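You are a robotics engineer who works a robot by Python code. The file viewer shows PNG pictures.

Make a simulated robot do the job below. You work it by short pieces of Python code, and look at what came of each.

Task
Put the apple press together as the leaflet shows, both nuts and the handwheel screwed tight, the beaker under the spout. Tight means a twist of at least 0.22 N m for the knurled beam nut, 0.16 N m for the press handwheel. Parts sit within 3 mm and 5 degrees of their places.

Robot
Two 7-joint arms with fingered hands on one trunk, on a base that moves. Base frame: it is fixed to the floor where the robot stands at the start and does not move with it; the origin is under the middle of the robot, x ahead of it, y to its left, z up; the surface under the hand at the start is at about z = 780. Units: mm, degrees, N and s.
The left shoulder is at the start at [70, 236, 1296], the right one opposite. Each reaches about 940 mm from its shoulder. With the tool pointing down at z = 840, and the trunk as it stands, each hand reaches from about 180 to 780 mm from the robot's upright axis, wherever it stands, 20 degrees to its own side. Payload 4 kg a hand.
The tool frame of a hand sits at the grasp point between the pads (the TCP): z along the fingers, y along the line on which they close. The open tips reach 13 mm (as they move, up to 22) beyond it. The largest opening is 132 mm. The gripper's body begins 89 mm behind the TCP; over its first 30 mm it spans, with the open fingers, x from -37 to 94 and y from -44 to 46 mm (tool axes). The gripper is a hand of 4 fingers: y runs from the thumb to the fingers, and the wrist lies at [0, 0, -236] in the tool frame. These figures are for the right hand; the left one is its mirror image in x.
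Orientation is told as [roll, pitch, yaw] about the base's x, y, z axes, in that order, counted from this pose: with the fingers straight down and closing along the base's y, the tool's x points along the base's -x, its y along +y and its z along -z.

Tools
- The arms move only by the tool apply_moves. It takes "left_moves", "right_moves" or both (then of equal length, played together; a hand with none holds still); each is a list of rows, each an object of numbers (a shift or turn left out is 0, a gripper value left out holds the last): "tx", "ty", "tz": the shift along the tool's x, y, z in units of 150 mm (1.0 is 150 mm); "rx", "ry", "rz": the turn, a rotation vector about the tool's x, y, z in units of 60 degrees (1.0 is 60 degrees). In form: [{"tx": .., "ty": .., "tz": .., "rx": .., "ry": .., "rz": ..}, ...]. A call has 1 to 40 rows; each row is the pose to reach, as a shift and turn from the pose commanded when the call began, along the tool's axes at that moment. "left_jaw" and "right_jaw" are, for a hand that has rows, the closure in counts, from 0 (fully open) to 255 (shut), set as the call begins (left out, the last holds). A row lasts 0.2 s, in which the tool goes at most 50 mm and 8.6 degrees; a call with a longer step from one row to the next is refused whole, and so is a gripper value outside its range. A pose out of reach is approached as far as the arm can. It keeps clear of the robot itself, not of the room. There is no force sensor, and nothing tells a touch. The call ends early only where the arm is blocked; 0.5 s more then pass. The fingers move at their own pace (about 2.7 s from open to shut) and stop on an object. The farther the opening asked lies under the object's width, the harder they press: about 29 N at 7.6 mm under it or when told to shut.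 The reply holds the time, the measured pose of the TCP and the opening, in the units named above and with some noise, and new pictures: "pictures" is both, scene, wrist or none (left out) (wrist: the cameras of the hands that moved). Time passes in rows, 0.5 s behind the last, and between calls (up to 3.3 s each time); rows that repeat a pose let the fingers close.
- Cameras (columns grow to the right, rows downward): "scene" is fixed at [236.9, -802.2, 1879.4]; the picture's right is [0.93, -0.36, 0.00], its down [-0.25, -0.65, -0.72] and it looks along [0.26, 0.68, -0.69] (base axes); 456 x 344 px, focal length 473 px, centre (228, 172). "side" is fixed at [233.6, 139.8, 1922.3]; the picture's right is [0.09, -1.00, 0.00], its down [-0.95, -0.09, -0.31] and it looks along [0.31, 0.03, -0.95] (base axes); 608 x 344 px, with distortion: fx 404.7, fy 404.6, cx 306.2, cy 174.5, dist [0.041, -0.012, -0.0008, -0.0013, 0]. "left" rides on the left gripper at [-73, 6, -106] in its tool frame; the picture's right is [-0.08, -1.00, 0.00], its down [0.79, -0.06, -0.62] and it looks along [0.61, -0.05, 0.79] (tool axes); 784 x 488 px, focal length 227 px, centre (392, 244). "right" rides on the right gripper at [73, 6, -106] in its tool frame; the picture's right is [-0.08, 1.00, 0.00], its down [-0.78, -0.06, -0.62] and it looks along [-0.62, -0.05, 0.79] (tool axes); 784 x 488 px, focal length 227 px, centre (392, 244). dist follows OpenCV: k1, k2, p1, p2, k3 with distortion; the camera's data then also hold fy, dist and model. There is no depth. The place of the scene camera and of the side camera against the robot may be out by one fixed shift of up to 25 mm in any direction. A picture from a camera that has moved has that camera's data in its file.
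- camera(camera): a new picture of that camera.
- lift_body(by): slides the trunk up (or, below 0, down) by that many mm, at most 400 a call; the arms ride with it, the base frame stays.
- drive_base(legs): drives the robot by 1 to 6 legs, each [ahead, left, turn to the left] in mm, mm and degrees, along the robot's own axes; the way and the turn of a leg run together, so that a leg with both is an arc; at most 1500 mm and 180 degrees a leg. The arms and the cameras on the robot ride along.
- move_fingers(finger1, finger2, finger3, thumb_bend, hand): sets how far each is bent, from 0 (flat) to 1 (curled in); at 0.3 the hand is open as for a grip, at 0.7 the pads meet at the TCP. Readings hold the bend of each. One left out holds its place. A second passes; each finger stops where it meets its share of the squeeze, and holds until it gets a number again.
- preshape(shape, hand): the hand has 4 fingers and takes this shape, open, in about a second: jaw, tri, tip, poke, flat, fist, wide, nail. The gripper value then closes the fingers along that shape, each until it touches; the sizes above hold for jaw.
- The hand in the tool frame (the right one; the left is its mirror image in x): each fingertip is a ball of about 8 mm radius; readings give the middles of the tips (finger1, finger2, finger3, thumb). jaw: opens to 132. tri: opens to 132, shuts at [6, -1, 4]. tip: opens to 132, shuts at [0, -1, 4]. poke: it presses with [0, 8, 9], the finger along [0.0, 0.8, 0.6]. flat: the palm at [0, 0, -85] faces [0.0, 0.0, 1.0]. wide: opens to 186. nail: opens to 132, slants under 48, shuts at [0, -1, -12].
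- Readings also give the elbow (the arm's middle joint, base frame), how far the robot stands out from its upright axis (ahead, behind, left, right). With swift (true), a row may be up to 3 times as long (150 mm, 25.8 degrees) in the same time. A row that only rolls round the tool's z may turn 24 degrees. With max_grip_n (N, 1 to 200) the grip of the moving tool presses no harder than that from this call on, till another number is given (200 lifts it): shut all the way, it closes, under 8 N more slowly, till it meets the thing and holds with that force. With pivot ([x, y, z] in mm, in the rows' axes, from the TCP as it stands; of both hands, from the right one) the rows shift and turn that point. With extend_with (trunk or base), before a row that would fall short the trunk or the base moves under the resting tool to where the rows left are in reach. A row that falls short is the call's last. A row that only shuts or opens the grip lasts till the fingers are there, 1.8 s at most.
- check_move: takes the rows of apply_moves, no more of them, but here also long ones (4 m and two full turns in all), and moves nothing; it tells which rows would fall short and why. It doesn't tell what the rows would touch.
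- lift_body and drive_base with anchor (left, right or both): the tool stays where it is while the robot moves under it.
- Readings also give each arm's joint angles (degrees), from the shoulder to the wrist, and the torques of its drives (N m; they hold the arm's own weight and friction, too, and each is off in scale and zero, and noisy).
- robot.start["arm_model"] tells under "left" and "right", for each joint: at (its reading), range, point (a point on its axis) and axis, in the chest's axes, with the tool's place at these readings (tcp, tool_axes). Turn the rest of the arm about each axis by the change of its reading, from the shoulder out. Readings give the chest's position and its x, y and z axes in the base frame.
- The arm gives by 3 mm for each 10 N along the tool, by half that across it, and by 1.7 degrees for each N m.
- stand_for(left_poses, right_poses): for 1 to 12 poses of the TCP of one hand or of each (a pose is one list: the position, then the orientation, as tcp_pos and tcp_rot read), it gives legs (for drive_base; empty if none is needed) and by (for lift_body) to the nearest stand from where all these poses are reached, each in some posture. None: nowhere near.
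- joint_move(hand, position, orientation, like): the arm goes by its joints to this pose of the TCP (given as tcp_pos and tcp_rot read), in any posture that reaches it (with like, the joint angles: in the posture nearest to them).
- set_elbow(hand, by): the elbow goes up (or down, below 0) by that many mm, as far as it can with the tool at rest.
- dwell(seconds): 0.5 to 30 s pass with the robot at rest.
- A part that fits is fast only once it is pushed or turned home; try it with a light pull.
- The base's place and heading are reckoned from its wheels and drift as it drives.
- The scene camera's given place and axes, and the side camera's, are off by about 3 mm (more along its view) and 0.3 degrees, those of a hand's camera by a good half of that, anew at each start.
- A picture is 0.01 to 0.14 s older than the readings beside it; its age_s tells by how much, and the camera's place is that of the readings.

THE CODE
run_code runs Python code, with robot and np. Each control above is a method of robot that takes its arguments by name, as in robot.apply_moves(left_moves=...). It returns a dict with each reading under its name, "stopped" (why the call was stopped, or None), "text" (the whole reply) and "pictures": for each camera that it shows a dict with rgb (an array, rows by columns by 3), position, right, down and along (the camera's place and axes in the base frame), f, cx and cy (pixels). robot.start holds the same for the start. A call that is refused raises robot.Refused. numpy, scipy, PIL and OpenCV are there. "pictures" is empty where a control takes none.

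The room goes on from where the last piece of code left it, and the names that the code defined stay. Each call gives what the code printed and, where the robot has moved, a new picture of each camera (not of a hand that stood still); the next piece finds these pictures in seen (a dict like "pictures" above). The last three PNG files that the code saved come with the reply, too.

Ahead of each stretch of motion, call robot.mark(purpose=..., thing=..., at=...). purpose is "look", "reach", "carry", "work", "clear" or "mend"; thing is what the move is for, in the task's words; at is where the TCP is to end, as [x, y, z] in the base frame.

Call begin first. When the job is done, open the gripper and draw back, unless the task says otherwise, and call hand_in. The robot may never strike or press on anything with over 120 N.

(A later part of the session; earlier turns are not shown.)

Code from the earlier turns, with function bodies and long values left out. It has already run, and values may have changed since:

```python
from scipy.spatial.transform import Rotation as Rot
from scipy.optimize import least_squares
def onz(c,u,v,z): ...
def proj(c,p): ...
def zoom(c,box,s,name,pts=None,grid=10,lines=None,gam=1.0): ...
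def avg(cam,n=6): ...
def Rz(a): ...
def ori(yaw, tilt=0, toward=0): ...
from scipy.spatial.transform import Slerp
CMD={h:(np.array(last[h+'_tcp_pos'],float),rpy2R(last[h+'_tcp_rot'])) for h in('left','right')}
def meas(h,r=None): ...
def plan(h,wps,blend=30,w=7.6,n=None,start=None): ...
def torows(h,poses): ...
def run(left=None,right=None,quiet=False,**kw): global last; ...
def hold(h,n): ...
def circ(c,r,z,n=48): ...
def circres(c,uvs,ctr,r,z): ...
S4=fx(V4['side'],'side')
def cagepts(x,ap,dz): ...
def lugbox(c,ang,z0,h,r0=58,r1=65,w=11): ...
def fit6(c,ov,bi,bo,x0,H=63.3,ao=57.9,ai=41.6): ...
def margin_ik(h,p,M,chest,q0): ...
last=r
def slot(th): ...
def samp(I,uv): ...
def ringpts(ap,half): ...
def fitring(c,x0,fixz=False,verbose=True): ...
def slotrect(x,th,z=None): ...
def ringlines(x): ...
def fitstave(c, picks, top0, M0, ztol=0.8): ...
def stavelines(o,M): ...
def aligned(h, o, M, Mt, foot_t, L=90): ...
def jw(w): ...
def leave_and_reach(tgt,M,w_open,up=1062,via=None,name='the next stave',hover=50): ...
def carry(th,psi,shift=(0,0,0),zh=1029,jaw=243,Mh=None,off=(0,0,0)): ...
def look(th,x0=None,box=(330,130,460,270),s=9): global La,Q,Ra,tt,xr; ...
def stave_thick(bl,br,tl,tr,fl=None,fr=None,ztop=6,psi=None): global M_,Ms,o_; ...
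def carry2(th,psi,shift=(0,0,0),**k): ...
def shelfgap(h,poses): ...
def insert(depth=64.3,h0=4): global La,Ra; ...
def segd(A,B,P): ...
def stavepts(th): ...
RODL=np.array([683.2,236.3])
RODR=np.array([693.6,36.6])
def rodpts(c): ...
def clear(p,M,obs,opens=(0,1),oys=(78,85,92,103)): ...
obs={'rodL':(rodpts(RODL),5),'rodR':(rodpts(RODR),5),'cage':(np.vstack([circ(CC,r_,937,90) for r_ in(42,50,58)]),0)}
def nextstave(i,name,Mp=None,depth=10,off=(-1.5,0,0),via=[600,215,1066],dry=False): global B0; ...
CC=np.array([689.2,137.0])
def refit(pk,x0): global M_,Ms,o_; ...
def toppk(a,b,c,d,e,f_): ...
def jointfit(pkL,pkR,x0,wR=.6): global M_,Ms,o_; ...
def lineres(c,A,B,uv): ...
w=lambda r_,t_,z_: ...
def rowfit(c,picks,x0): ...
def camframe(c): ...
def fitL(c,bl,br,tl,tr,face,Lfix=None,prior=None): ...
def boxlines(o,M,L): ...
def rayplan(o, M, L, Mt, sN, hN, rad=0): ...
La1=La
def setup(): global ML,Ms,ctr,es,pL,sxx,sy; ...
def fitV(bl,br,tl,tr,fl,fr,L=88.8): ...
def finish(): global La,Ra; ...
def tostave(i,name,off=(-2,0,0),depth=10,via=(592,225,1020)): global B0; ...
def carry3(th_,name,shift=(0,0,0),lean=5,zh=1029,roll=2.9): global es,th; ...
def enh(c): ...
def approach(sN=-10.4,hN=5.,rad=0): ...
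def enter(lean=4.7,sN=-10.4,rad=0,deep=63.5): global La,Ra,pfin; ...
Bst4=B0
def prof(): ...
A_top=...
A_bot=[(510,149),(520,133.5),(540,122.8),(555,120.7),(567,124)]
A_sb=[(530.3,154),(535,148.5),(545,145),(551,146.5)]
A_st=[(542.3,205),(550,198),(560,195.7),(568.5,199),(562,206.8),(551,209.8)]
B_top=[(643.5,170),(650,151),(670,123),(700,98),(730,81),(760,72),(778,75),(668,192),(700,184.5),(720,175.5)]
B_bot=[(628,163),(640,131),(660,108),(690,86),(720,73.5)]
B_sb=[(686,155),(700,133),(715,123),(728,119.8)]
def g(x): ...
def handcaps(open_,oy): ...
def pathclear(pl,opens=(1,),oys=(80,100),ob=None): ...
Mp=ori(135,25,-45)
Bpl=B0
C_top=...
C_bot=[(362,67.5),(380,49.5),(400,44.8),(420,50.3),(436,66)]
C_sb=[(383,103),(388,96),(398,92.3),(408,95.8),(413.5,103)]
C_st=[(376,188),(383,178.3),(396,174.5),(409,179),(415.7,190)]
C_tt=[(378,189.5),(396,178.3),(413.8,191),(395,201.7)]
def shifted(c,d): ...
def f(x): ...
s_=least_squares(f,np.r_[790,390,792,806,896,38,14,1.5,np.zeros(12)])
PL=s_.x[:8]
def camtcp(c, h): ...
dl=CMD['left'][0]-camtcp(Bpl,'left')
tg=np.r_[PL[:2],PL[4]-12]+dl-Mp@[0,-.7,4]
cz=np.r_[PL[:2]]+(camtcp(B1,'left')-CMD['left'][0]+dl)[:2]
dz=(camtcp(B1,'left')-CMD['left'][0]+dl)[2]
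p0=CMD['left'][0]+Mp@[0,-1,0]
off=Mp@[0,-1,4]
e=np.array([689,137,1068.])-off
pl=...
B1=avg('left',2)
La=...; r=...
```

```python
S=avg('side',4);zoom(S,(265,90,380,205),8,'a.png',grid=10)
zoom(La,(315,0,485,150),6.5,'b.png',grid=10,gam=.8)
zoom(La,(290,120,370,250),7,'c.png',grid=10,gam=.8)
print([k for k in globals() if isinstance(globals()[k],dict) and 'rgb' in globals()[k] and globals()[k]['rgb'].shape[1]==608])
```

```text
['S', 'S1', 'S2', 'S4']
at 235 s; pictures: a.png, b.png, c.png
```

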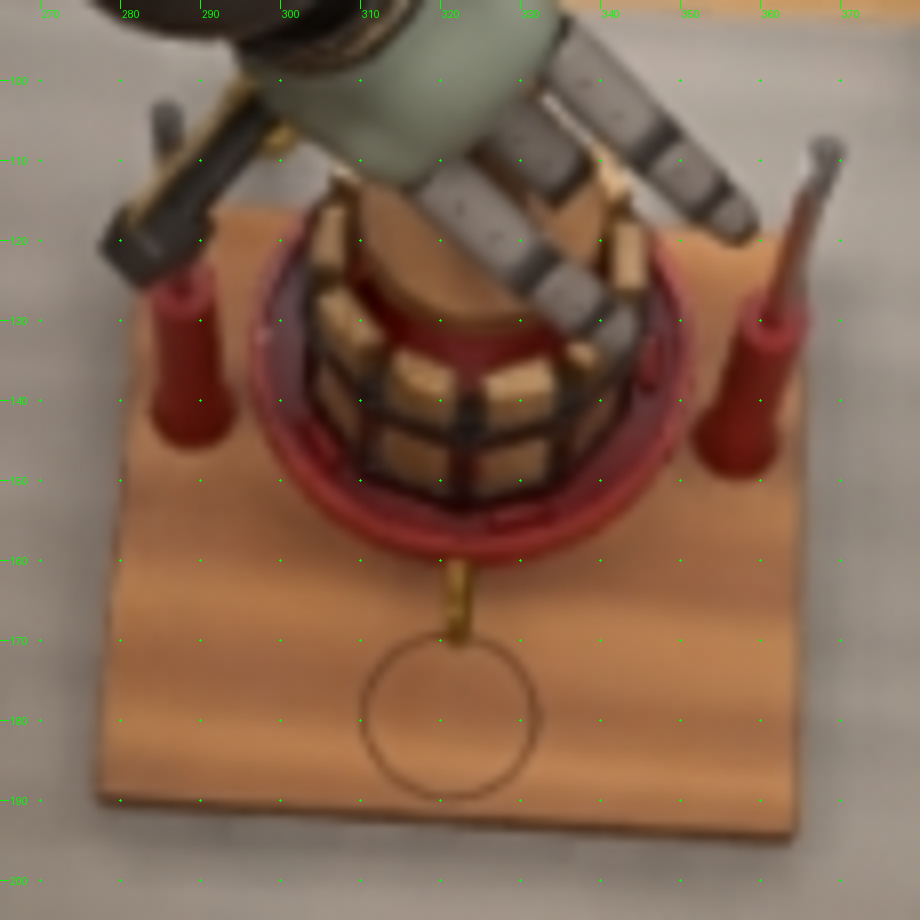

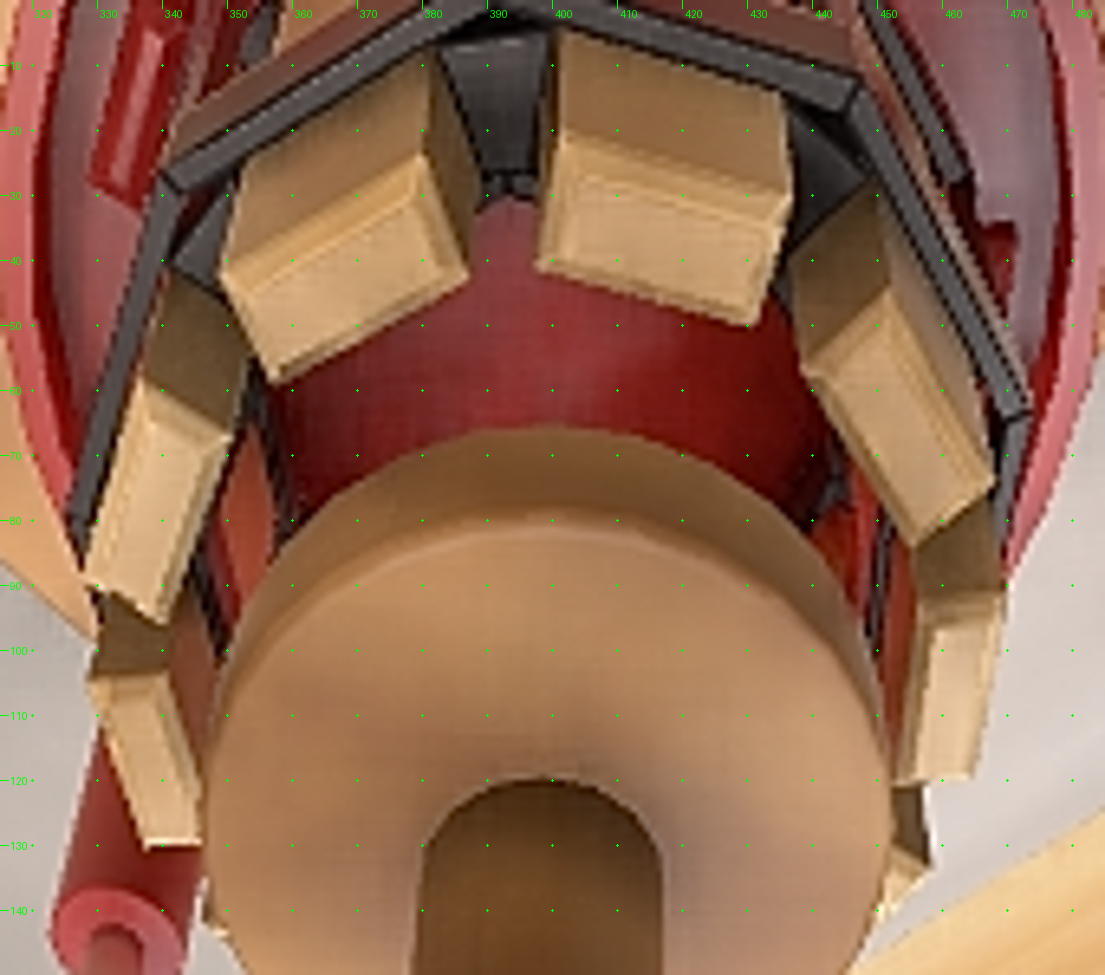

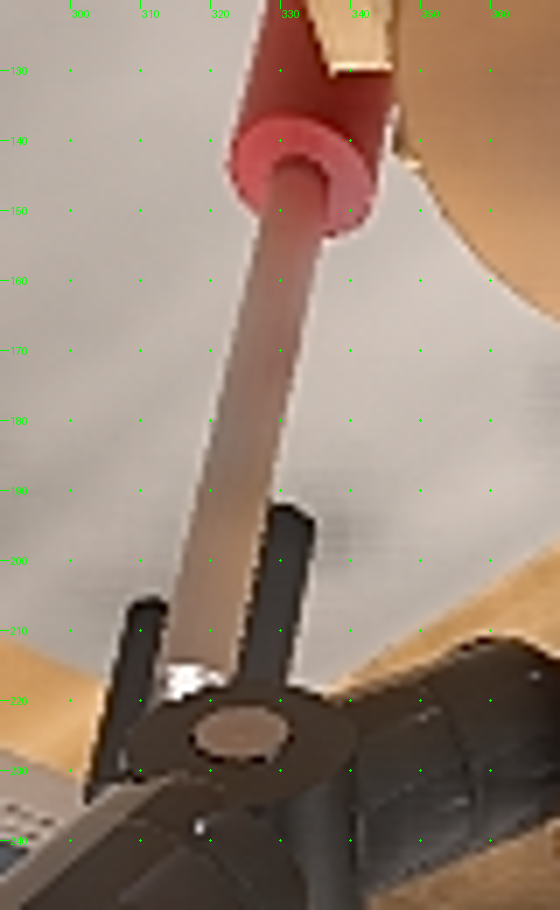

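```python
import cv2
def reg(A,B,box):
    a=np.float32(np.array(A['rgb'],float).mean(2));b=np.float32(np.array(B['rgb'],float).mean(2))
    x0,y0,x1,y1=box;W=np.array([[1,0,x0],[0,1,y0]],np.float32)
    cc,W=cv2.findTransformECC(a[y0:y1,x0:x1],b,W,cv2.MOTION_TRANSLATION,(3,200,1e-6),None,1)
    return (W[:,2]-[x0,y0]).round(2),round(cc,3)
print(S4['position'],S['position'])
for nm,box in dict(fl=(268,180,290,198),fr=(354,182,374,202),circ=(306,165,336,192),beaker=(425,172,455,200),rack=(165,195,260,215)).items():
    try: print(nm,reg(S4,S,box))
    except Exception as ex: print(nm,'fail')
# stave corners (chamfer's lower edge, z = top-2): (slot, radial sign, tangential sign)
cs=[(129,1,1,(380,23.7)),(129,1,-1,(349,42)),(129,-1,1,(387.2,42.3)),(129,-1,-1,(357.3,58.8)),
    (93,1,1,(437.3,31.3)),(93,1,-1,(401.3,22.8)),(93,-1,1,(431.5,50)),(93,-1,-1,(397.5,41.3)),
    (57,1,-1,(451.8,45)),(57,1,1,(467.8,74)),(57,-1,1,(455.8,83.7)),(57,-1,-1,(438,56.5)),
    (165,1,1,(336.5,58.8)),(165,-1,1,(350.3,66.3)),(165,1,-1,(327.7,89.5)),(165,-1,-1,(340.3,96)),
    (21,1,-1,(469.8,91)),(21,-1,-1,(455.8,91.3)),(21,1,1,(465,119.5)),
    (201,1,1,(328.7,104.3)),(201,-1,1,(340.5,103.3)),(201,1,-1,(337.3,130.3)),(201,-1,-1,(346,130))]
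cs=[(t+36,a,-b,uv) for t,a,b,uv in cs]
def f(x): return np.concatenate([proj(La,Rz(t+x[3])@[49.3+5*a,11*b,0]+x[:3])[0]-uv for t,a,b,uv in cs])
for dt in (0,-36):
    s_=least_squares(f,[689,137,960,dt]);print(s_.x,np.sqrt(np.mean(s_.fun**2)))
    if np.sqrt(np.mean(s_.fun**2))<2: xb=s_.x
```

```text
[ 221.99  138.46 1914.84] [ 233.6  139.8 1922.3]
fl (array([ 0.36, -1.21]), 0.984)
fr (array([ 0.28, -0.12]), 0.99)
circ (array([ 0.32, -0.72]), 0.922)
beaker (array([-0.18, -0.06]), 0.67)
rack (array([ 0.51, -0.17]), 0.536)
[690.08 135.34 958.97  -1.64] 0.7460852834306027
[690.08 135.34 958.97  -1.64] 0.7460852834303969
at 235 s; pictures: none, as the robot has not moved
```

```python
D_top=[(346,126),(352,105),(365,90),(380,81.3),(399,78.3),(420,82.5),(436,93),(447,108),(451.7,127),(447,146),(435,161),(423,168),(352,149),(363,161),(373,167)]
D_bot=[(360,81.5),(380,68.3),(399,65),(420,68.8),(438,81)]
D_sb=[(380,131),(386,123),(398,119.7),(410,123),(417,132)]
D_tt=[(372.5,245),(394,236.5),(415.3,246),(393,254.8)]
def circres3(c,uvs,o,M,r,z):
    a=np.linspace(0,2*np.pi,361);P=proj(c,np.c_[r*np.cos(a),r*np.sin(a),np.full(361,z)]@M.T+o);out=[]
    for u in uvs:
        d=P-np.array(u);i=np.argmin((d[:-1]**2).sum(1));t=P[i+1]-P[i];t/=np.linalg.norm(t);out.append(d[i][0]*t[1]-d[i][1]*t[0])
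    return np.array(out)
H=PL[4]-PL[2]
def f(x):
    M=Rot.from_rotvec(np.radians([x[3],x[4],0])).as_matrix();o=x[:3]
    return np.r_[circres3(La,D_top,o,M,PL[5],PL[3]-PL[2]),circres3(La,D_bot,o,M,PL[5],0),circres3(La,D_sb,o,M,PL[6],PL[3]-PL[2]),circres3(La,D_tt,o,M,PL[6]-1.2,H)]
s_=least_squares(f,[689,137,974,0,0]);xp=s_.x;print(xp,np.sqrt(np.mean(s_.fun**2)))
Mpl=Rot.from_rotvec(np.radians([xp[3],xp[4],0])).as_matrix();print('top',xp[:3]+Mpl@[0,0,H])
# tray rim and right column in the same picture
rim=[(314,20),(314.3,40),(318,62),(322,76),(484,10),(486.3,30),(485,52),(478,73)]
s2=least_squares(lambda x:circres(La,rim,x[:2],x[2],883),[690,135,78]);print('rim',s2.x,s2.fun.round(1))
print('column',onz(La,333.3,145,917), 'rodL tip',onz(La,594.5,75.5,1037))
zoom(La,(520,0,630,100),8,'a.png',grid=10,gam=.8)
```

```text
[688.87 137.38 974.2    1.2    0.8 ] 0.4519844266524809
top [ 690.33  135.19 1079.22]
rim [690.43 133.81  78.41] [ 0.6 -0.1 -0.4 -0.1 -0.7  0.2  0.9 -0.3]
column [692.34  34.85 917.  ] rodL tip [ 689.03  235.69 1037.  ]
at 235 s; pictures: a.png
```

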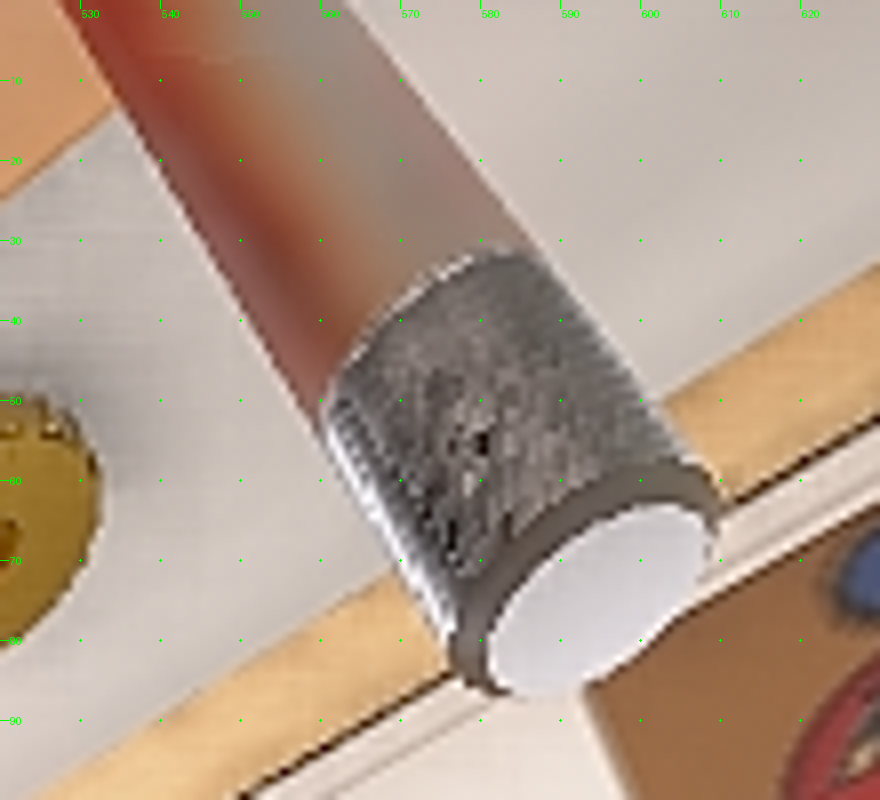

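```python
def setobs(c,rl,rr):
    global CC,RODL,RODR,obs
    d=np.r_[np.array(c)-CC,0];CC=np.array(c,float);RODL=np.array(rl,float);RODR=np.array(rr,float)
    for k in obs:
        if k not in('rodL','rodR'): obs[k]=(obs[k][0]+d,obs[k][1])
    obs['rodL']=(rodpts(RODL),5);obs['rodR']=(rodpts(RODR),5)
setobs([690.2,135.5],[687.2,235.5],[693.6,35.6])
def aligned2(h,c,o,M,Mt,tgt):
    p0,M0=CMD[h];pm=camtcp(c,h);D=Mt@M.T
    return p0+(tgt-(pm+D@(o-pm))),D@M0
p1,M1=aligned2('left',La,xp[:3],Mpl,np.eye(3),np.array([690.4,135.0,968]))
pl=plan('left',[(p1,M1,8),(p1+[0,0,-36],M1,14),(p1+[0,0,-86],M1,18),(p1+[0,0,-96.7],M1,7)],blend=2)
pc=pathclear(pl,opens=(1,));print(pc,len(pl))
if min(v[0] for v in pc.values())>4:
    r=run(pl)
    La=avg('left',3);Ra=avg('right',3)
    zoom(La,(290,110,510,310),4.5,'a.png',grid=20,gam=.75);zoom(Ra,(350,230,470,360),7,'b.png',grid=10,gam=.7);print(r['left_fingertips'])
```

```text
{'rodL': (21.3, 'palm'), 'cage': (24.2, 'f-230'), 's-87': (23.6, 'f20'), 's21': (19.2, 'th0'), 's57': (14.3, 'th1'), 's237': (15.4, 'f20'), 's93': (17.7, 'th1'), 's165': (21.3, 'f21'), 's201': (13.3, 'f21')} 9
t 237.0 stopped None
left [687.5 137.8 971.7] [0.5, 26.5, 135.2] err [0.22 0.67 3.03] [-0.18  0.05 -0.02] w 26.5 [0.27, 0.64, 0.26, 0.62]
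   q [101.1, 25.8, -112.6, 100.4, -47.4, -6.1, 28.8] tq [21.87, -2.38, 6.07, -2.48, 0.8, 0.02, 0.07]
[[-22.8, 77.4, 4.3], [-0.5, 17.7, 4.3], [22.8, 78.2, 3.8], [-0.4, -21.0, 2.8]]
at 237 s; pictures: scene, left, side, a.png, b.png
```

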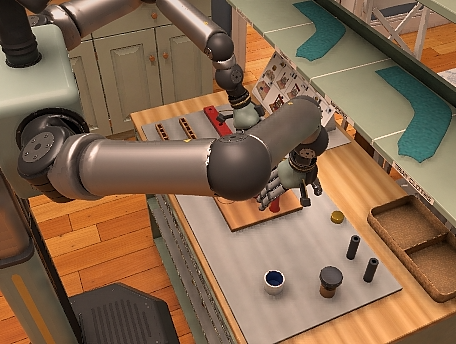

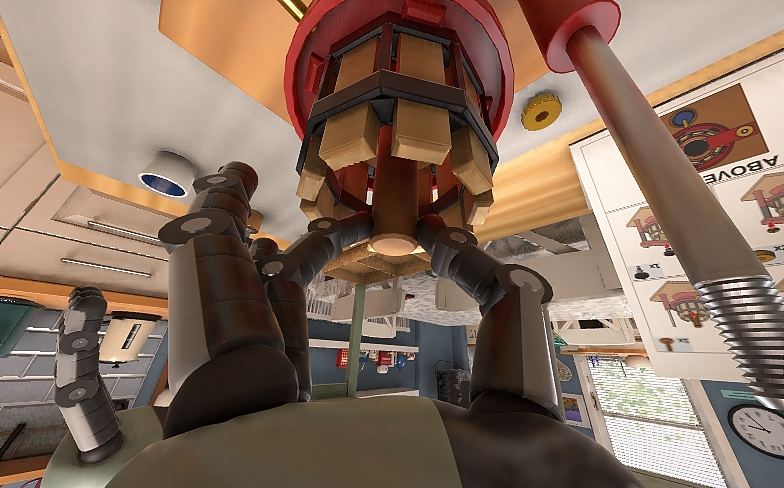

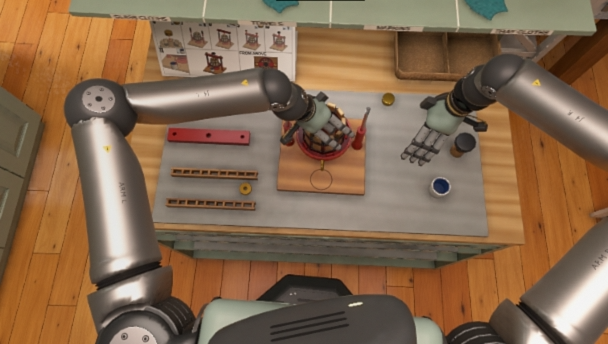

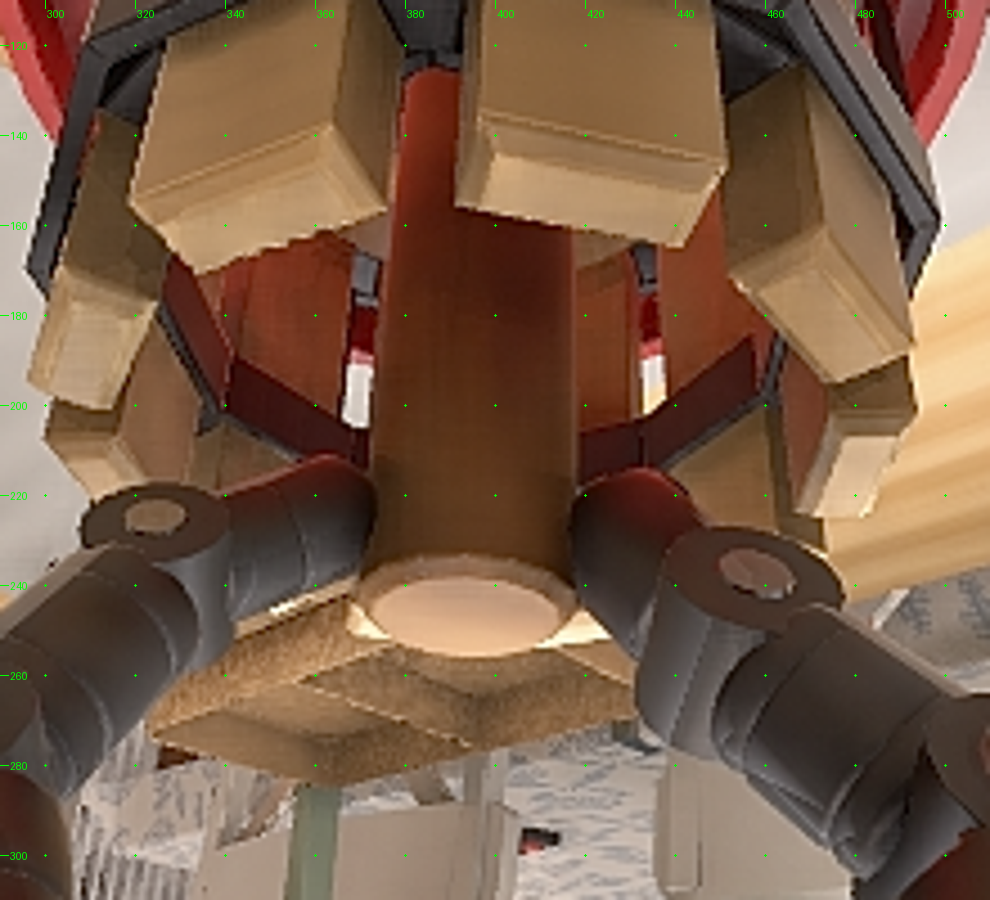

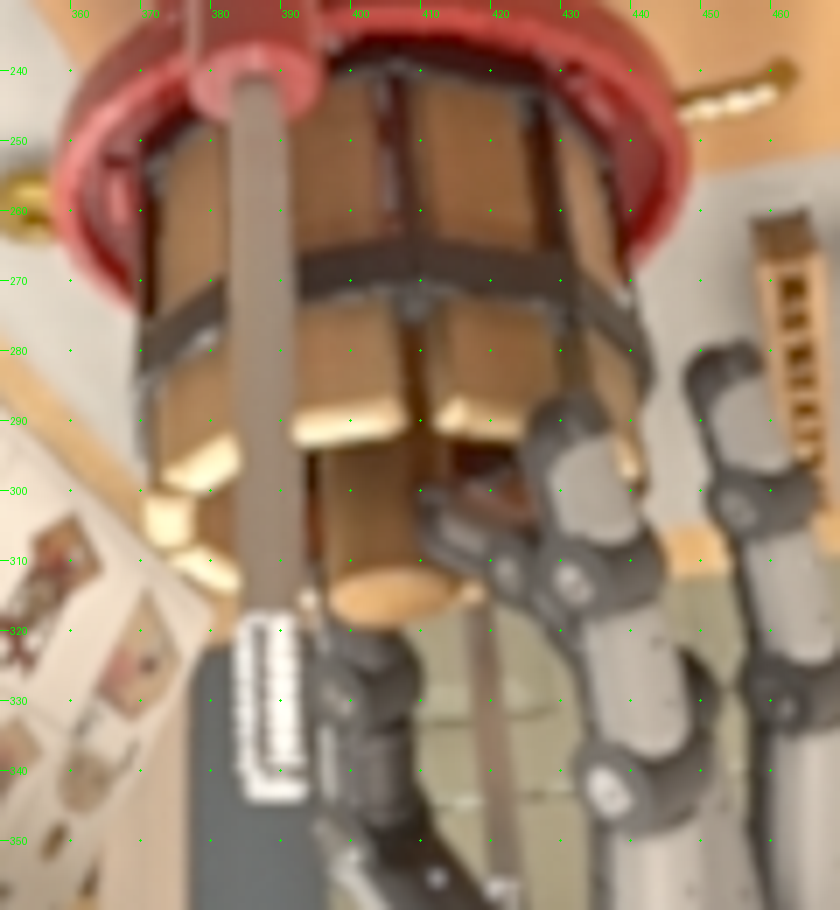

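```python
cs=[(165,1,-1,(364,135.3)),(165,1,1,(319,154.5)),(165,-1,-1,(376.5,156.3)),(165,-1,1,(333.5,171)),
    (129,1,1,(395.8,134.8)),(129,1,-1,(451.3,146)),(129,-1,1,(391,155.3)),(129,-1,-1,(442,164.8)),
    (93,1,1,(472.5,160.3)),(93,-1,1,(452,171)),(93,1,-1,(493,186)),(93,-1,-1,(475,195.3)),
    (201,1,-1,(304.5,170.8)),(201,-1,-1,(325,177.5)),(201,1,1,(296,195)),(201,-1,1,(315,201)),
    (57,1,1,(493.5,201.5)),(57,-1,1,(474,202.5)),(57,1,-1,(482,224.8))]
def f(x): return np.concatenate([proj(La,Rz(t+x[3])@[49.3+5*a,11*b,0]+x[:3])[0]-uv for t,a,b,uv in cs])
s_=least_squares(f,[689,137,960,0]);xb=s_.x;print(xb,np.sqrt(np.mean(s_.fun**2)))
E_tt=[(372.3,246),(394,237.6),(415.3,246.6),(393,256),(380,240),(408,240.5),(380,253),(407,253.7)]
E_ch=[(370,243),(394,233.3),(417.5,244),(380,235.8),(408,236.3)]
s2=least_squares(lambda x:np.r_[circres(La,E_tt,x[:2],PL[6]-1.3,x[2]),circres(La,E_ch,x[:2],PL[6],x[2]-1.3)],[690,135,978]);print('stem top',s2.x,s2.fun.round(1),'rel',s2.x-xb[:3]-[0,0,2])
# prior from the hover picture: where the top sat in the camera's frame
```

```text
[690.62 135.34 962.17  -1.88] 0.9117177207949076
stem top [692.5  134.4  982.32] [-0.  -0.1 -0.   0.4 -0.8 -0.2 -0.  -0.4  0.2  0.9 -0.1 -0.2  0.3] rel [ 1.88 -0.94 18.15]
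at 237 s; pictures: none, as the robot has not moved
```

```python
Ra=avg('right',6)
zoom(Ra,(362,275,452,330),13,'a.png',grid=5,gam=.8)
zoom(Ra,(350,205,460,290),11,'b.png',grid=5,gam=.8)
```

```text
at 237 s; pictures: a.png, b.png
```

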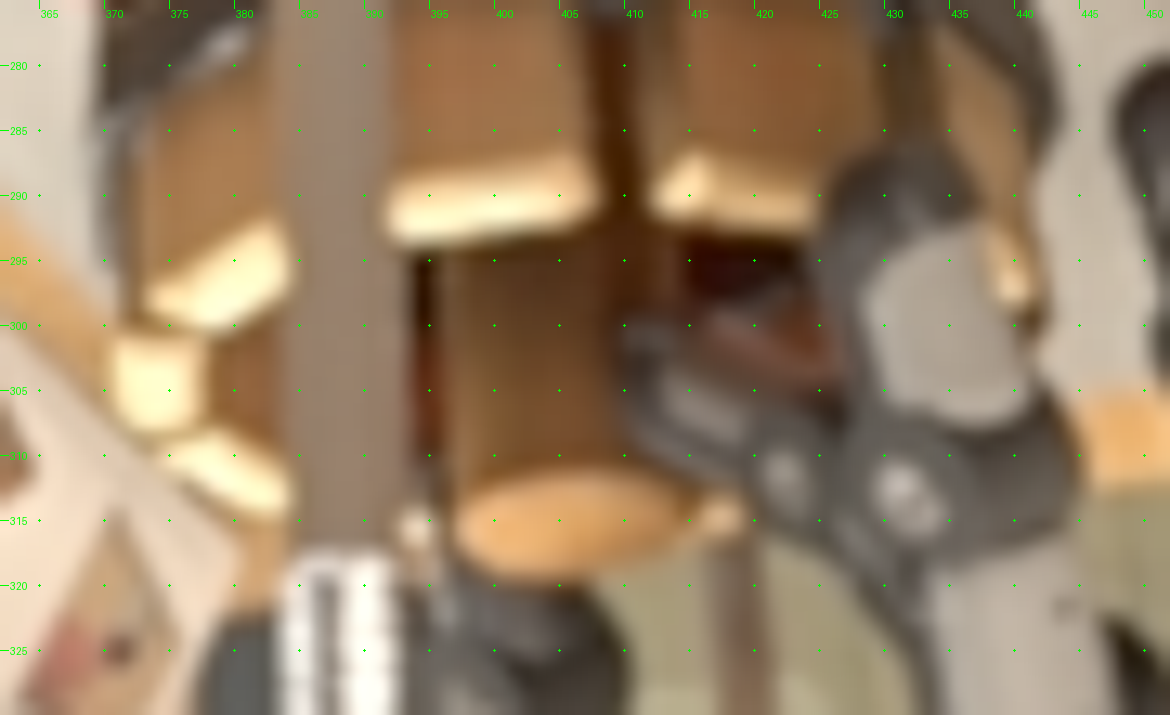

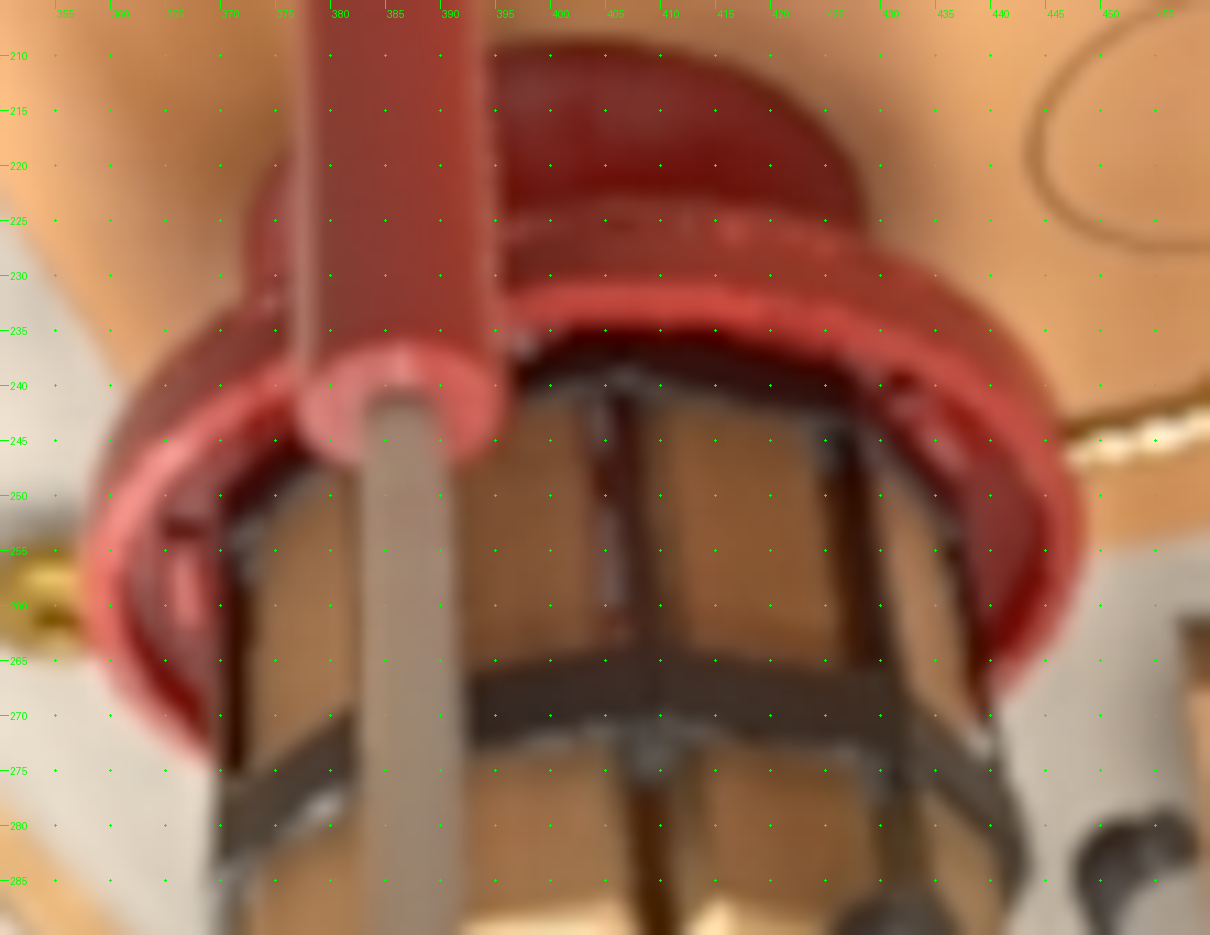

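```python
rim=[(357.3,259),(360,267.5),(368,274),(362,248),(372,239.5),(400,230.8),(410,230.5),(430,235),(443,243),(448.8,253),(446.5,262),(441,268.5)]
s1=least_squares(lambda x:circres(Ra,rim,x[:2],78.2,x[2]),[690,137,883]);print('rim',s1.x,s1.fun.round(1))
# stave top centres
cs=[(-87,(399.8,291)),(-51,(379,296.3)),(-15,(374,304.7)),(21,(379.5,311.3))]
cs2=[(-87,1,1,(392,290)),(-87,1,-1,(407,287.3)),(237,1,1,(415.3,287.3)),(-15,1,1,(370.5,308)),(-15,1,-1,(370.5,301))]
def f(x): return np.concatenate([proj(Ra,Rz(t-1.7)@[49.3,0,0]+x[:3])[0]-uv for t,uv in cs]+[[.3*(x[2]-s1.x[2]-79)]])
s3=least_squares(f,[690,137,962]);print('staves',s3.x,s3.fun.round(1))
ring=[(369.2,283),(443.6,283.5)]
st=[(396.8,316),(405.5,311),(414.8,314.5),(405.5,319.5)]
for y in (s1.x[1],s1.x[1]-2):
    s2=least_squares(lambda x:circres(Ra,st,[x[0],y],12.8,x[1]),[690,978]);print('stem',y,s2.x,s2.fun.round(1))
print('ring mid',onz(Ra,406.4,285,s1.x[2]+55))
print('column',onz(Ra,386.5,242,s1.x[2]+34), 'rod tip',onz(Ra,389,342,s1.x[2]+154))
```

```text
rim [692.65 137.58 878.54] [ 0.1  0.2 -0.5 -0.2  0.1  0.5  0.5 -0.5 -0.7  0.3  0.3  0.2]
staves [692.47 135.23 958.74] [-1.4 -0.6  1.1  0.1 -0.2  0.   0.6  0.4  0.4]
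stem 137.5846870630846 [695.33 974.98] [0.4 1.2 0.4 1.2]
stem 135.5846870630846 [694.98 975.7 ] [0.3 1.1 0.3 1.2]
ring mid [688.11 123.21 933.54]
column [695.38  36.58 912.54] rod tip [ 699.36   48.55 1032.54]
at 237 s; pictures: none, as the robot has not moved
```

```python
p0,M0=CMD['left']
r=run([(p0+[0,0,4.2],M0),(p0+[-2.1,.6,4.4],M0),(p0+[-2.1,.6,2.0],M0)])
La=avg('left',3);Ra=avg('right',5)
zoom(Ra,(362,275,452,330),13,'a.png',grid=5,gam=.8)
zoom(La,(290,110,510,310),4.5,'b.png',grid=20,gam=.75)
```

```text
t 238.0 stopped None
left [684.9 137.1 973.3] [0.5, 26.5, 135.2] err [-0.28 -0.63  2.63] [-0.18  0.05 -0.02] w 26.6 [0.27, 0.64, 0.26, 0.62]
   q [101.1, 26.2, -112.5, 101.3, -47.6, -6.6, 29.2] tq [23.11, -1.85, 7.19, -2.36, 0.67, 0.04, 0.1]
at 238 s; pictures: scene, left, side, a.png, b.png
```

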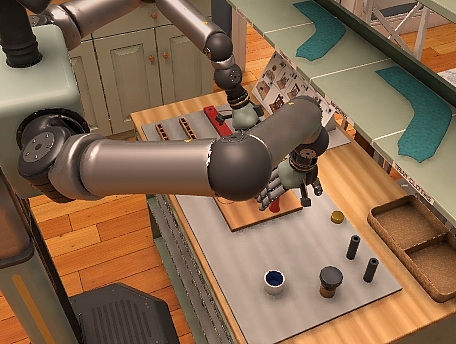

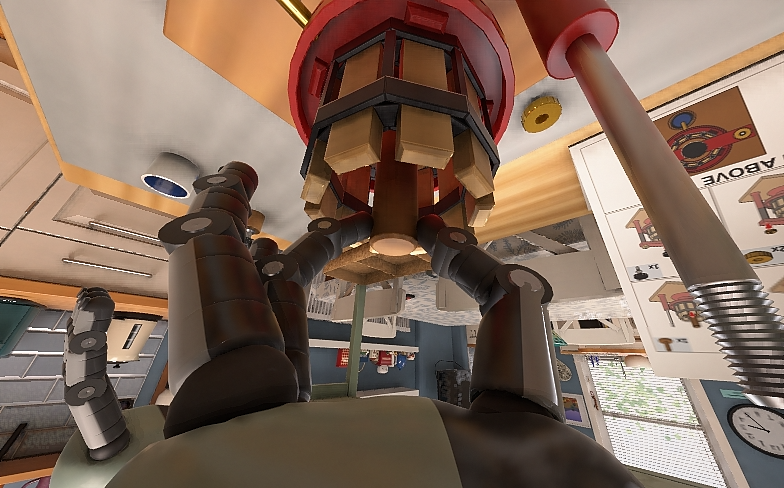

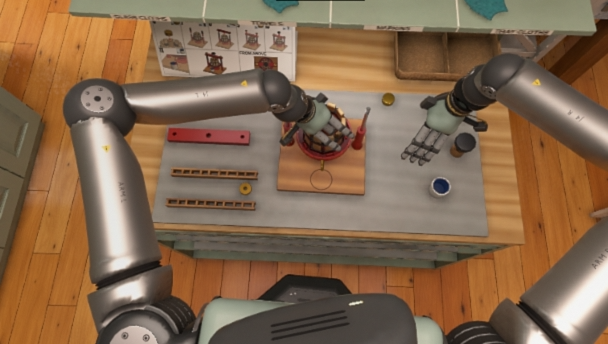

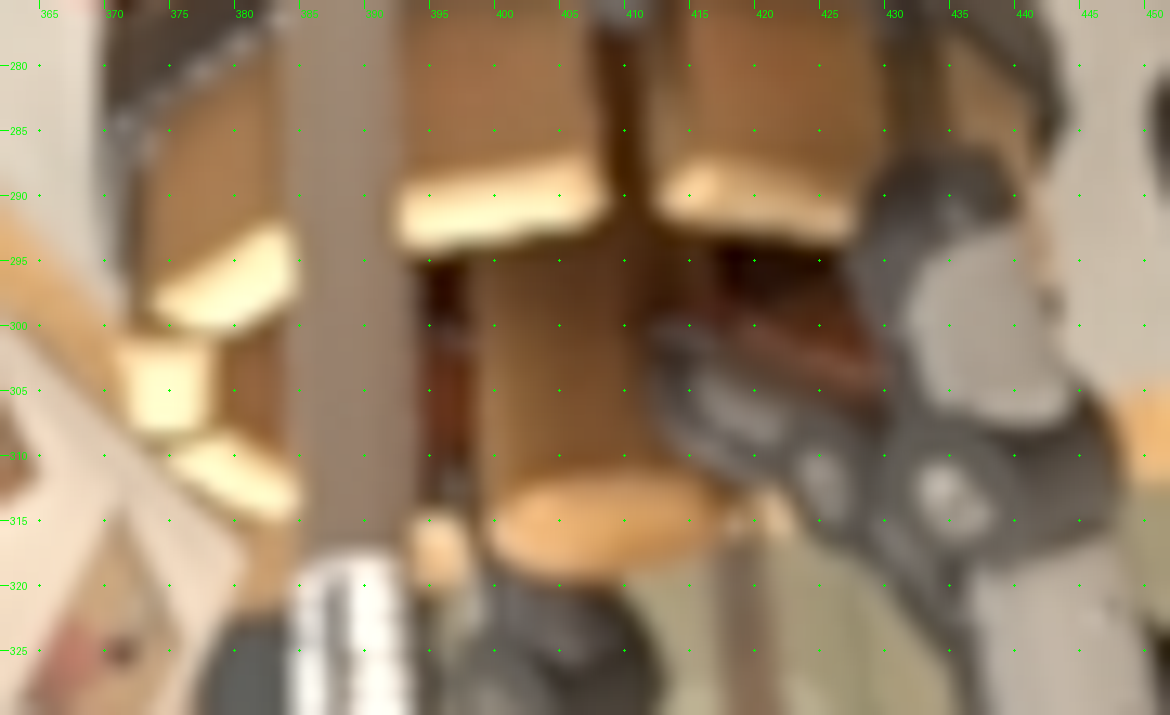

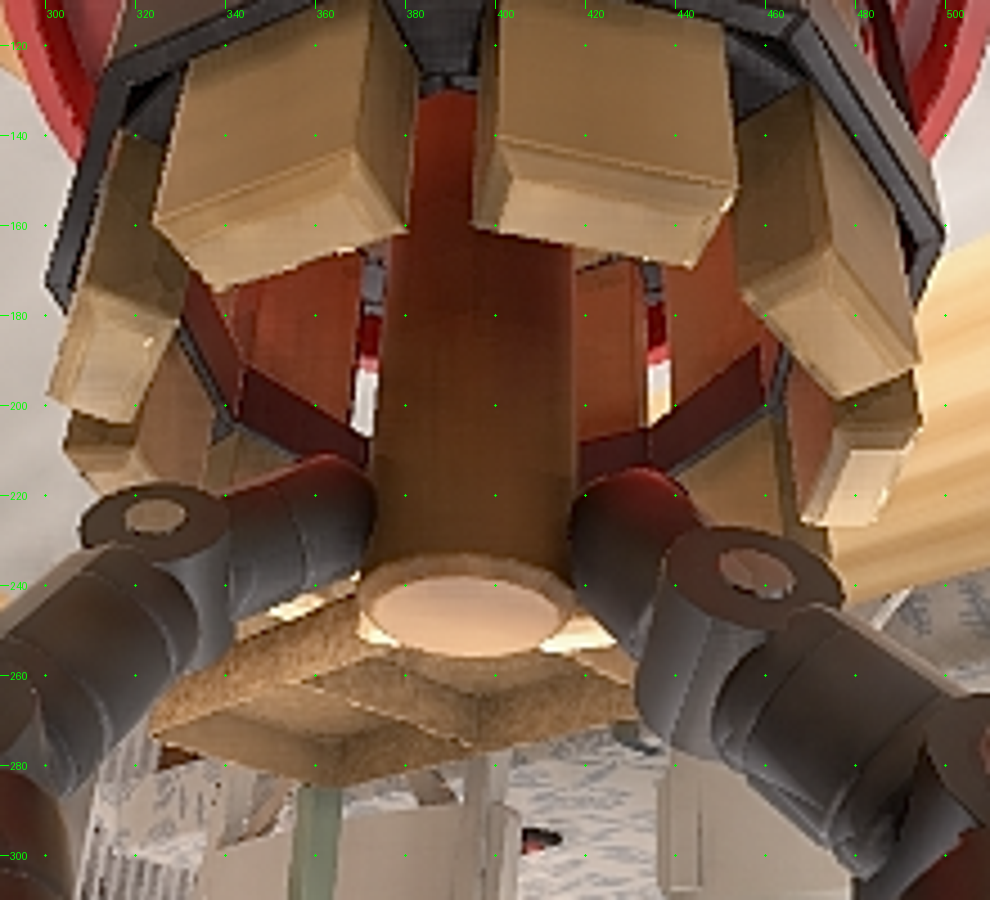

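```python
def caps_for(h,shape,w,oy=90):
    # capsule model; w = opening in mm
    y=w/2+8.7;k=(y-12)/20
    ch=lambda s,x:[(x,s*y,4),(x,s*(25+15.5*k),-16),(x,s*(44+9*k),-43),(x,s*40,-85)]
    caps={'th':ch(-1,0),'f2':ch(1,0)}
    t=(oy-78)/25
    for x in(-23,23):
        caps['f%d'%x]=ch(1,x) if shape=='jaw' else [(x,oy,4-16*t),(x,75+19*t,-19-12*t),(x,66+10*t,-48-5*t),(x,40,-85)]
    out=[]
    for kk,c in caps.items():
        for i,rr in enumerate((8.7,10.5,12)): out.append((kk+'_'+str(i),np.array(c[i],float),np.array(c[i+1],float),rr))
    s=1 if h=='right' else -1
    out+=[('palm',np.array([20*s,-25,-108.]),np.array([20*s,25,-108.]),22),('palm',np.array([-18*s,-25,-108.]),np.array([-18*s,25,-108.]),22),('cam',np.array([40*s,6,-110.]),np.array([79*s,6,-110.]),17),
          ('body',np.array([0,0,-135.]),np.array([0,0,-240.]),45),('ball',np.array([0,0,-300.]),np.array([0,0,-310.]),58)]
    return out
def densify(pl,k=3):
    out=[pl[0]]
    for (a,A),(b,B) in zip(pl[:-1],pl[1:]):
        sl=Slerp([0,1],Rot.from_matrix([A,B]))
        out+=[(a+(b-a)*t,sl(t).as_matrix()) for t in np.arange(1,k+1)/k]
    return out
def cylpts(c,r,z0,z1,dz=4):
    a=np.linspace(0,2*np.pi,max(8,int(2*np.pi*r/4)),endpoint=False);zs=np.linspace(z0,z1,max(2,int((z1-z0)/dz)+1))
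    P=[np.c_[c[0]+r*np.cos(a),c[1]+r*np.sin(a),np.full(len(a),z)] for z in zs]+[np.c_[c[0]+q*r*np.cos(a),c[1]+q*r*np.sin(a),np.full(len(a),z1)] for q in(0,.33,.66)]
    return np.vstack(P)
ys=np.arange(-450,750,5.);xe=819.5-0.042*(ys-137)
obs['shelf']=(np.vstack([np.c_[xe+dx,ys,np.full(len(ys),z)] for dx,z in((0,1140),(0,1156),(0,1172),(20,1140),(40,1140),(60,1140),(20,1172))]),0)
obs['stem']=(cylpts(CC,13.5,950,980),0)
obs['slv1']=(cylpts((822.6,-189.3),11,792,872),0);obs['slv2']=(cylpts((825.8,-269),11,792,872),0)
obs['wheel']=(cylpts((706.5,-264),28,792,866),0);obs['beaker']=(cylpts((579.6,-203.5),26,792,836),0)
obs['colR']=(cylpts(RODR,14,812,917),0);obs['colL']=(cylpts(RODL,14,812,917),0);obs['tray']=(cylpts(CC,79,870,884),0)
def pclear(h,pl,shape,ws,skip=(),oys=(78,103),lim=25,mat=792,extra=None,k=3):
    mins={};O={k_:v for k_,v in obs.items() if k_ not in skip};O.update(extra or {})
    bb={k_:(P.min(0),P.max(0)) for k_,(P,r0) in O.items()}
    models=[caps_for(h,shape,w,oy) for w in ws for oy in (oys if shape!='jaw' else(90,))]
    for i,(p,M) in enumerate(densify(pl,k) if len(pl)>1 else pl):
        for caps in models:
            for nm,a,b,rr in caps:
                A,B=M@a+p,M@b+p
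                d=min(A[2],B[2])-rr-mat
                if d<mins.get('mat',(lim,))[0]: mins['mat']=(round(float(d),1),nm,round(i/k,1))
                lo,hi=np.minimum(A,B)-rr-lim-6,np.maximum(A,B)+rr+lim+6
                for on,(P,r0) in O.items():
                    if (bb[on][0]>hi).any() or (bb[on][1]<lo).any(): continue
                    d=segd(A,B,P).min()-rr-r0
                    if d<mins.get(on,(lim,))[0]: mins[on]=(round(float(d),1),nm,round(i/k,1))
    return mins
def worst(m,ign=()): return min([v[0] for k,v in m.items() if k not in ign]+[99])
def reach(left=None,right=None):
    kw={}
    n=max(len(x) for x in(left,right) if x is not None)
    for h,x in(('left',left),('right',right)):
        if x is not None: kw[h+'_moves']=torows(h,list(x)+[x[-1]]*(n-len(x)))
    t=robot.check_move(**kw)['text'];ok=t.startswith('every')
    if not ok: print(t[:700])
    return ok
p0,M0=CMD['left'];Mw=ori(105,22,-75)
plL=hold('left',2)+plan('left',[(p0+[-4,4,24],M0,14),(p0+[-30,22,85],M0),([630,260,1072],Slerp([0,1],Rot.from_matrix([M0,Mw]))(.4).as_matrix()),([650,400,1005],Mw)],blend=30)
print(len(plL),pclear('left',plL,'tip',(42,),skip=('stem',)))
Mc_=ori(20,22,20);cap=np.array([855.9,-57.7,792+11.5]);tc=cap-Mc_@[0,-.7,4];prec=tc+[-12,-4,55]
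plR=plan('right',[([760,-110,930],Slerp([0,1],Rot.from_matrix([CMD['right'][1],Mc_]))(.75).as_matrix()),(prec,Mc_,25)],blend=40)
print(len(plR),pclear('right',plR,'tip',(58,132)),pclear('right',[(tc,Mc_)],'tip',(58,38)),reach(plL,plR))
print(last['right_joints'] if 'right_joints' in last else [k for k in last if 'right' in k])
```

```text
14 {'cage': (23.1, 'f2_0', 1.0), 's21': (13.2, 'th_0', 0.0), 's57': (8.4, 'th_0', 1.0), 's93': (15.7, 'th_0', 0.0), 's-87': (21.9, 'f2_0', 1.0), 's237': (7.4, 'f2_0', 1.0), 's165': (21.7, 'f2_0', 0.0), 's201': (6.9, 'f2_0', 0.0), 'rodL': (18.8, 'th_0', 6.7)}
13 {} {'mat': (-5.8, 'f23_0', 0.0)} True
['right_tcp_pos', 'right_tcp_rot', 'right_width', 'right_shape', 'right_bend', 'right_fingertips', 'right_joint angles', 'right_joint torques', 'right_elbow']
at 238 s; pictures: scene, side
```

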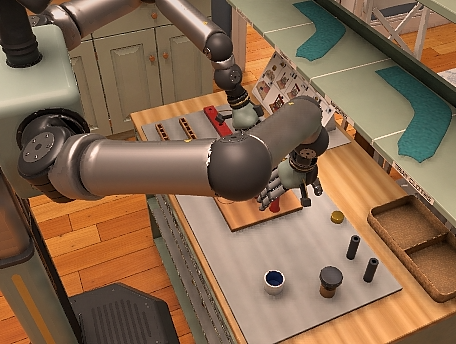

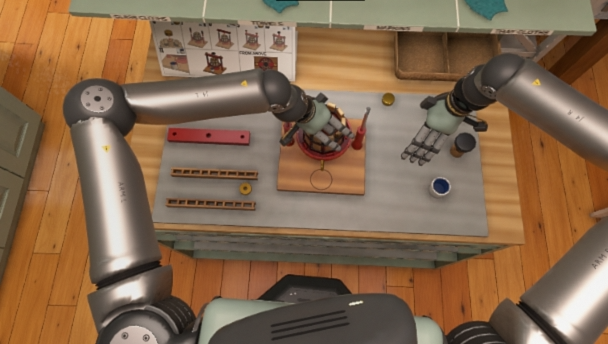

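```python
for tau in(16,19,22):
    Mx=ori(12,tau,12);print(tau,pclear('right',[(cap-Mx@[0,0,4],Mx),(cap-Mx@[0,0,4]+[-12,-4,55],Mx)],'tip',(58,),lim=70,skip=('slv1','slv2','tray','colR','rodR')))
Mc_=ori(12,20,12);tc=cap-Mc_@[0,-.7,4];prec=tc+[-17,-4,50]
plR=plan('right',[([750,-105,930],Slerp([0,1],Rot.from_matrix([CMD['right'][1],Mc_]))(.75).as_matrix()),(prec,Mc_,25)],blend=40)
pc=pclear('right',plR,'tip',(58,132),lim=40);print(pc)
if worst(pc)>20 and reach(plL,plR):
    robot.mark(purpose="reach",thing="brass cap",at=tc.round().tolist())
    r=robot.preshape(shape='tip',hand='right');print(r['right_fingertips'])
    r=run(plL,plR,left_jaw=jw(42),right_jaw=jw(58))
    Rb=avg('right',3);Lb_=avg('left',3)
    zoom(Rb,(330,110,470,260),6,'a.png',grid=10,gam=.8);zoom(Lb_,(330,200,520,380),5,'b.png',grid=10,gam=.8)
```

```text
16 {'mat': (-3.5, 'f23_0', 0.0), 'shelf': (5.0, 'ball', 0.7)}
19 {'mat': (-4.7, 'f23_0', 0.0), 'shelf': (20.5, 'ball', 0.7)}
22 {'mat': (-5.8, 'f23_0', 0.0), 'shelf': (35.9, 'ball', 0.7)}
{'rodR': (27.9, 'f-23_0', 6.7), 'colR': (24.1, 'f23_0', 8.7), 'slv1': (22.4, 'th_0', 10.0), 'shelf': (33.6, 'ball', 13.0)}
[[23.2, 95.2, -5.9], [0.2, 74.7, 4.8], [-22.8, 96.8, -7.9], [-0.3, -75.6, 3.3]]
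t 242.7 stopped None
left [ 649.6  400.6 1003.4] [-0.2, 22.1, 105.0] err [-0.4  0.6 -1.6] [-0.05 -0.2   0.08] w 42.0 [0.0, 0.57, 0.01, 0.57]
   q [113.0, 57.2, -122.4, 99.7, -55.8, 21.4, -29.5] tq [21.68, -4.58, 8.17, -2.29, 0.93, 0.18, 0.14]
right [835.9 -61.7 858.8] [-0.3, -20.1, 11.9] err [-1.52 -0.4   1.54] [-0.26 -0.16 -0.2 ] w 58.1 [0.0, 0.53, 0.01, 0.52]
   q [87.1, 19.6, -116.7, 56.5, -47.2, 2.2, 30.7] tq [20.97, -0.25, 5.74, -0.81, 0.82, 0.02, 0.24]
at 243 s; pictures: scene, right, left, side, a.png, b.png
```

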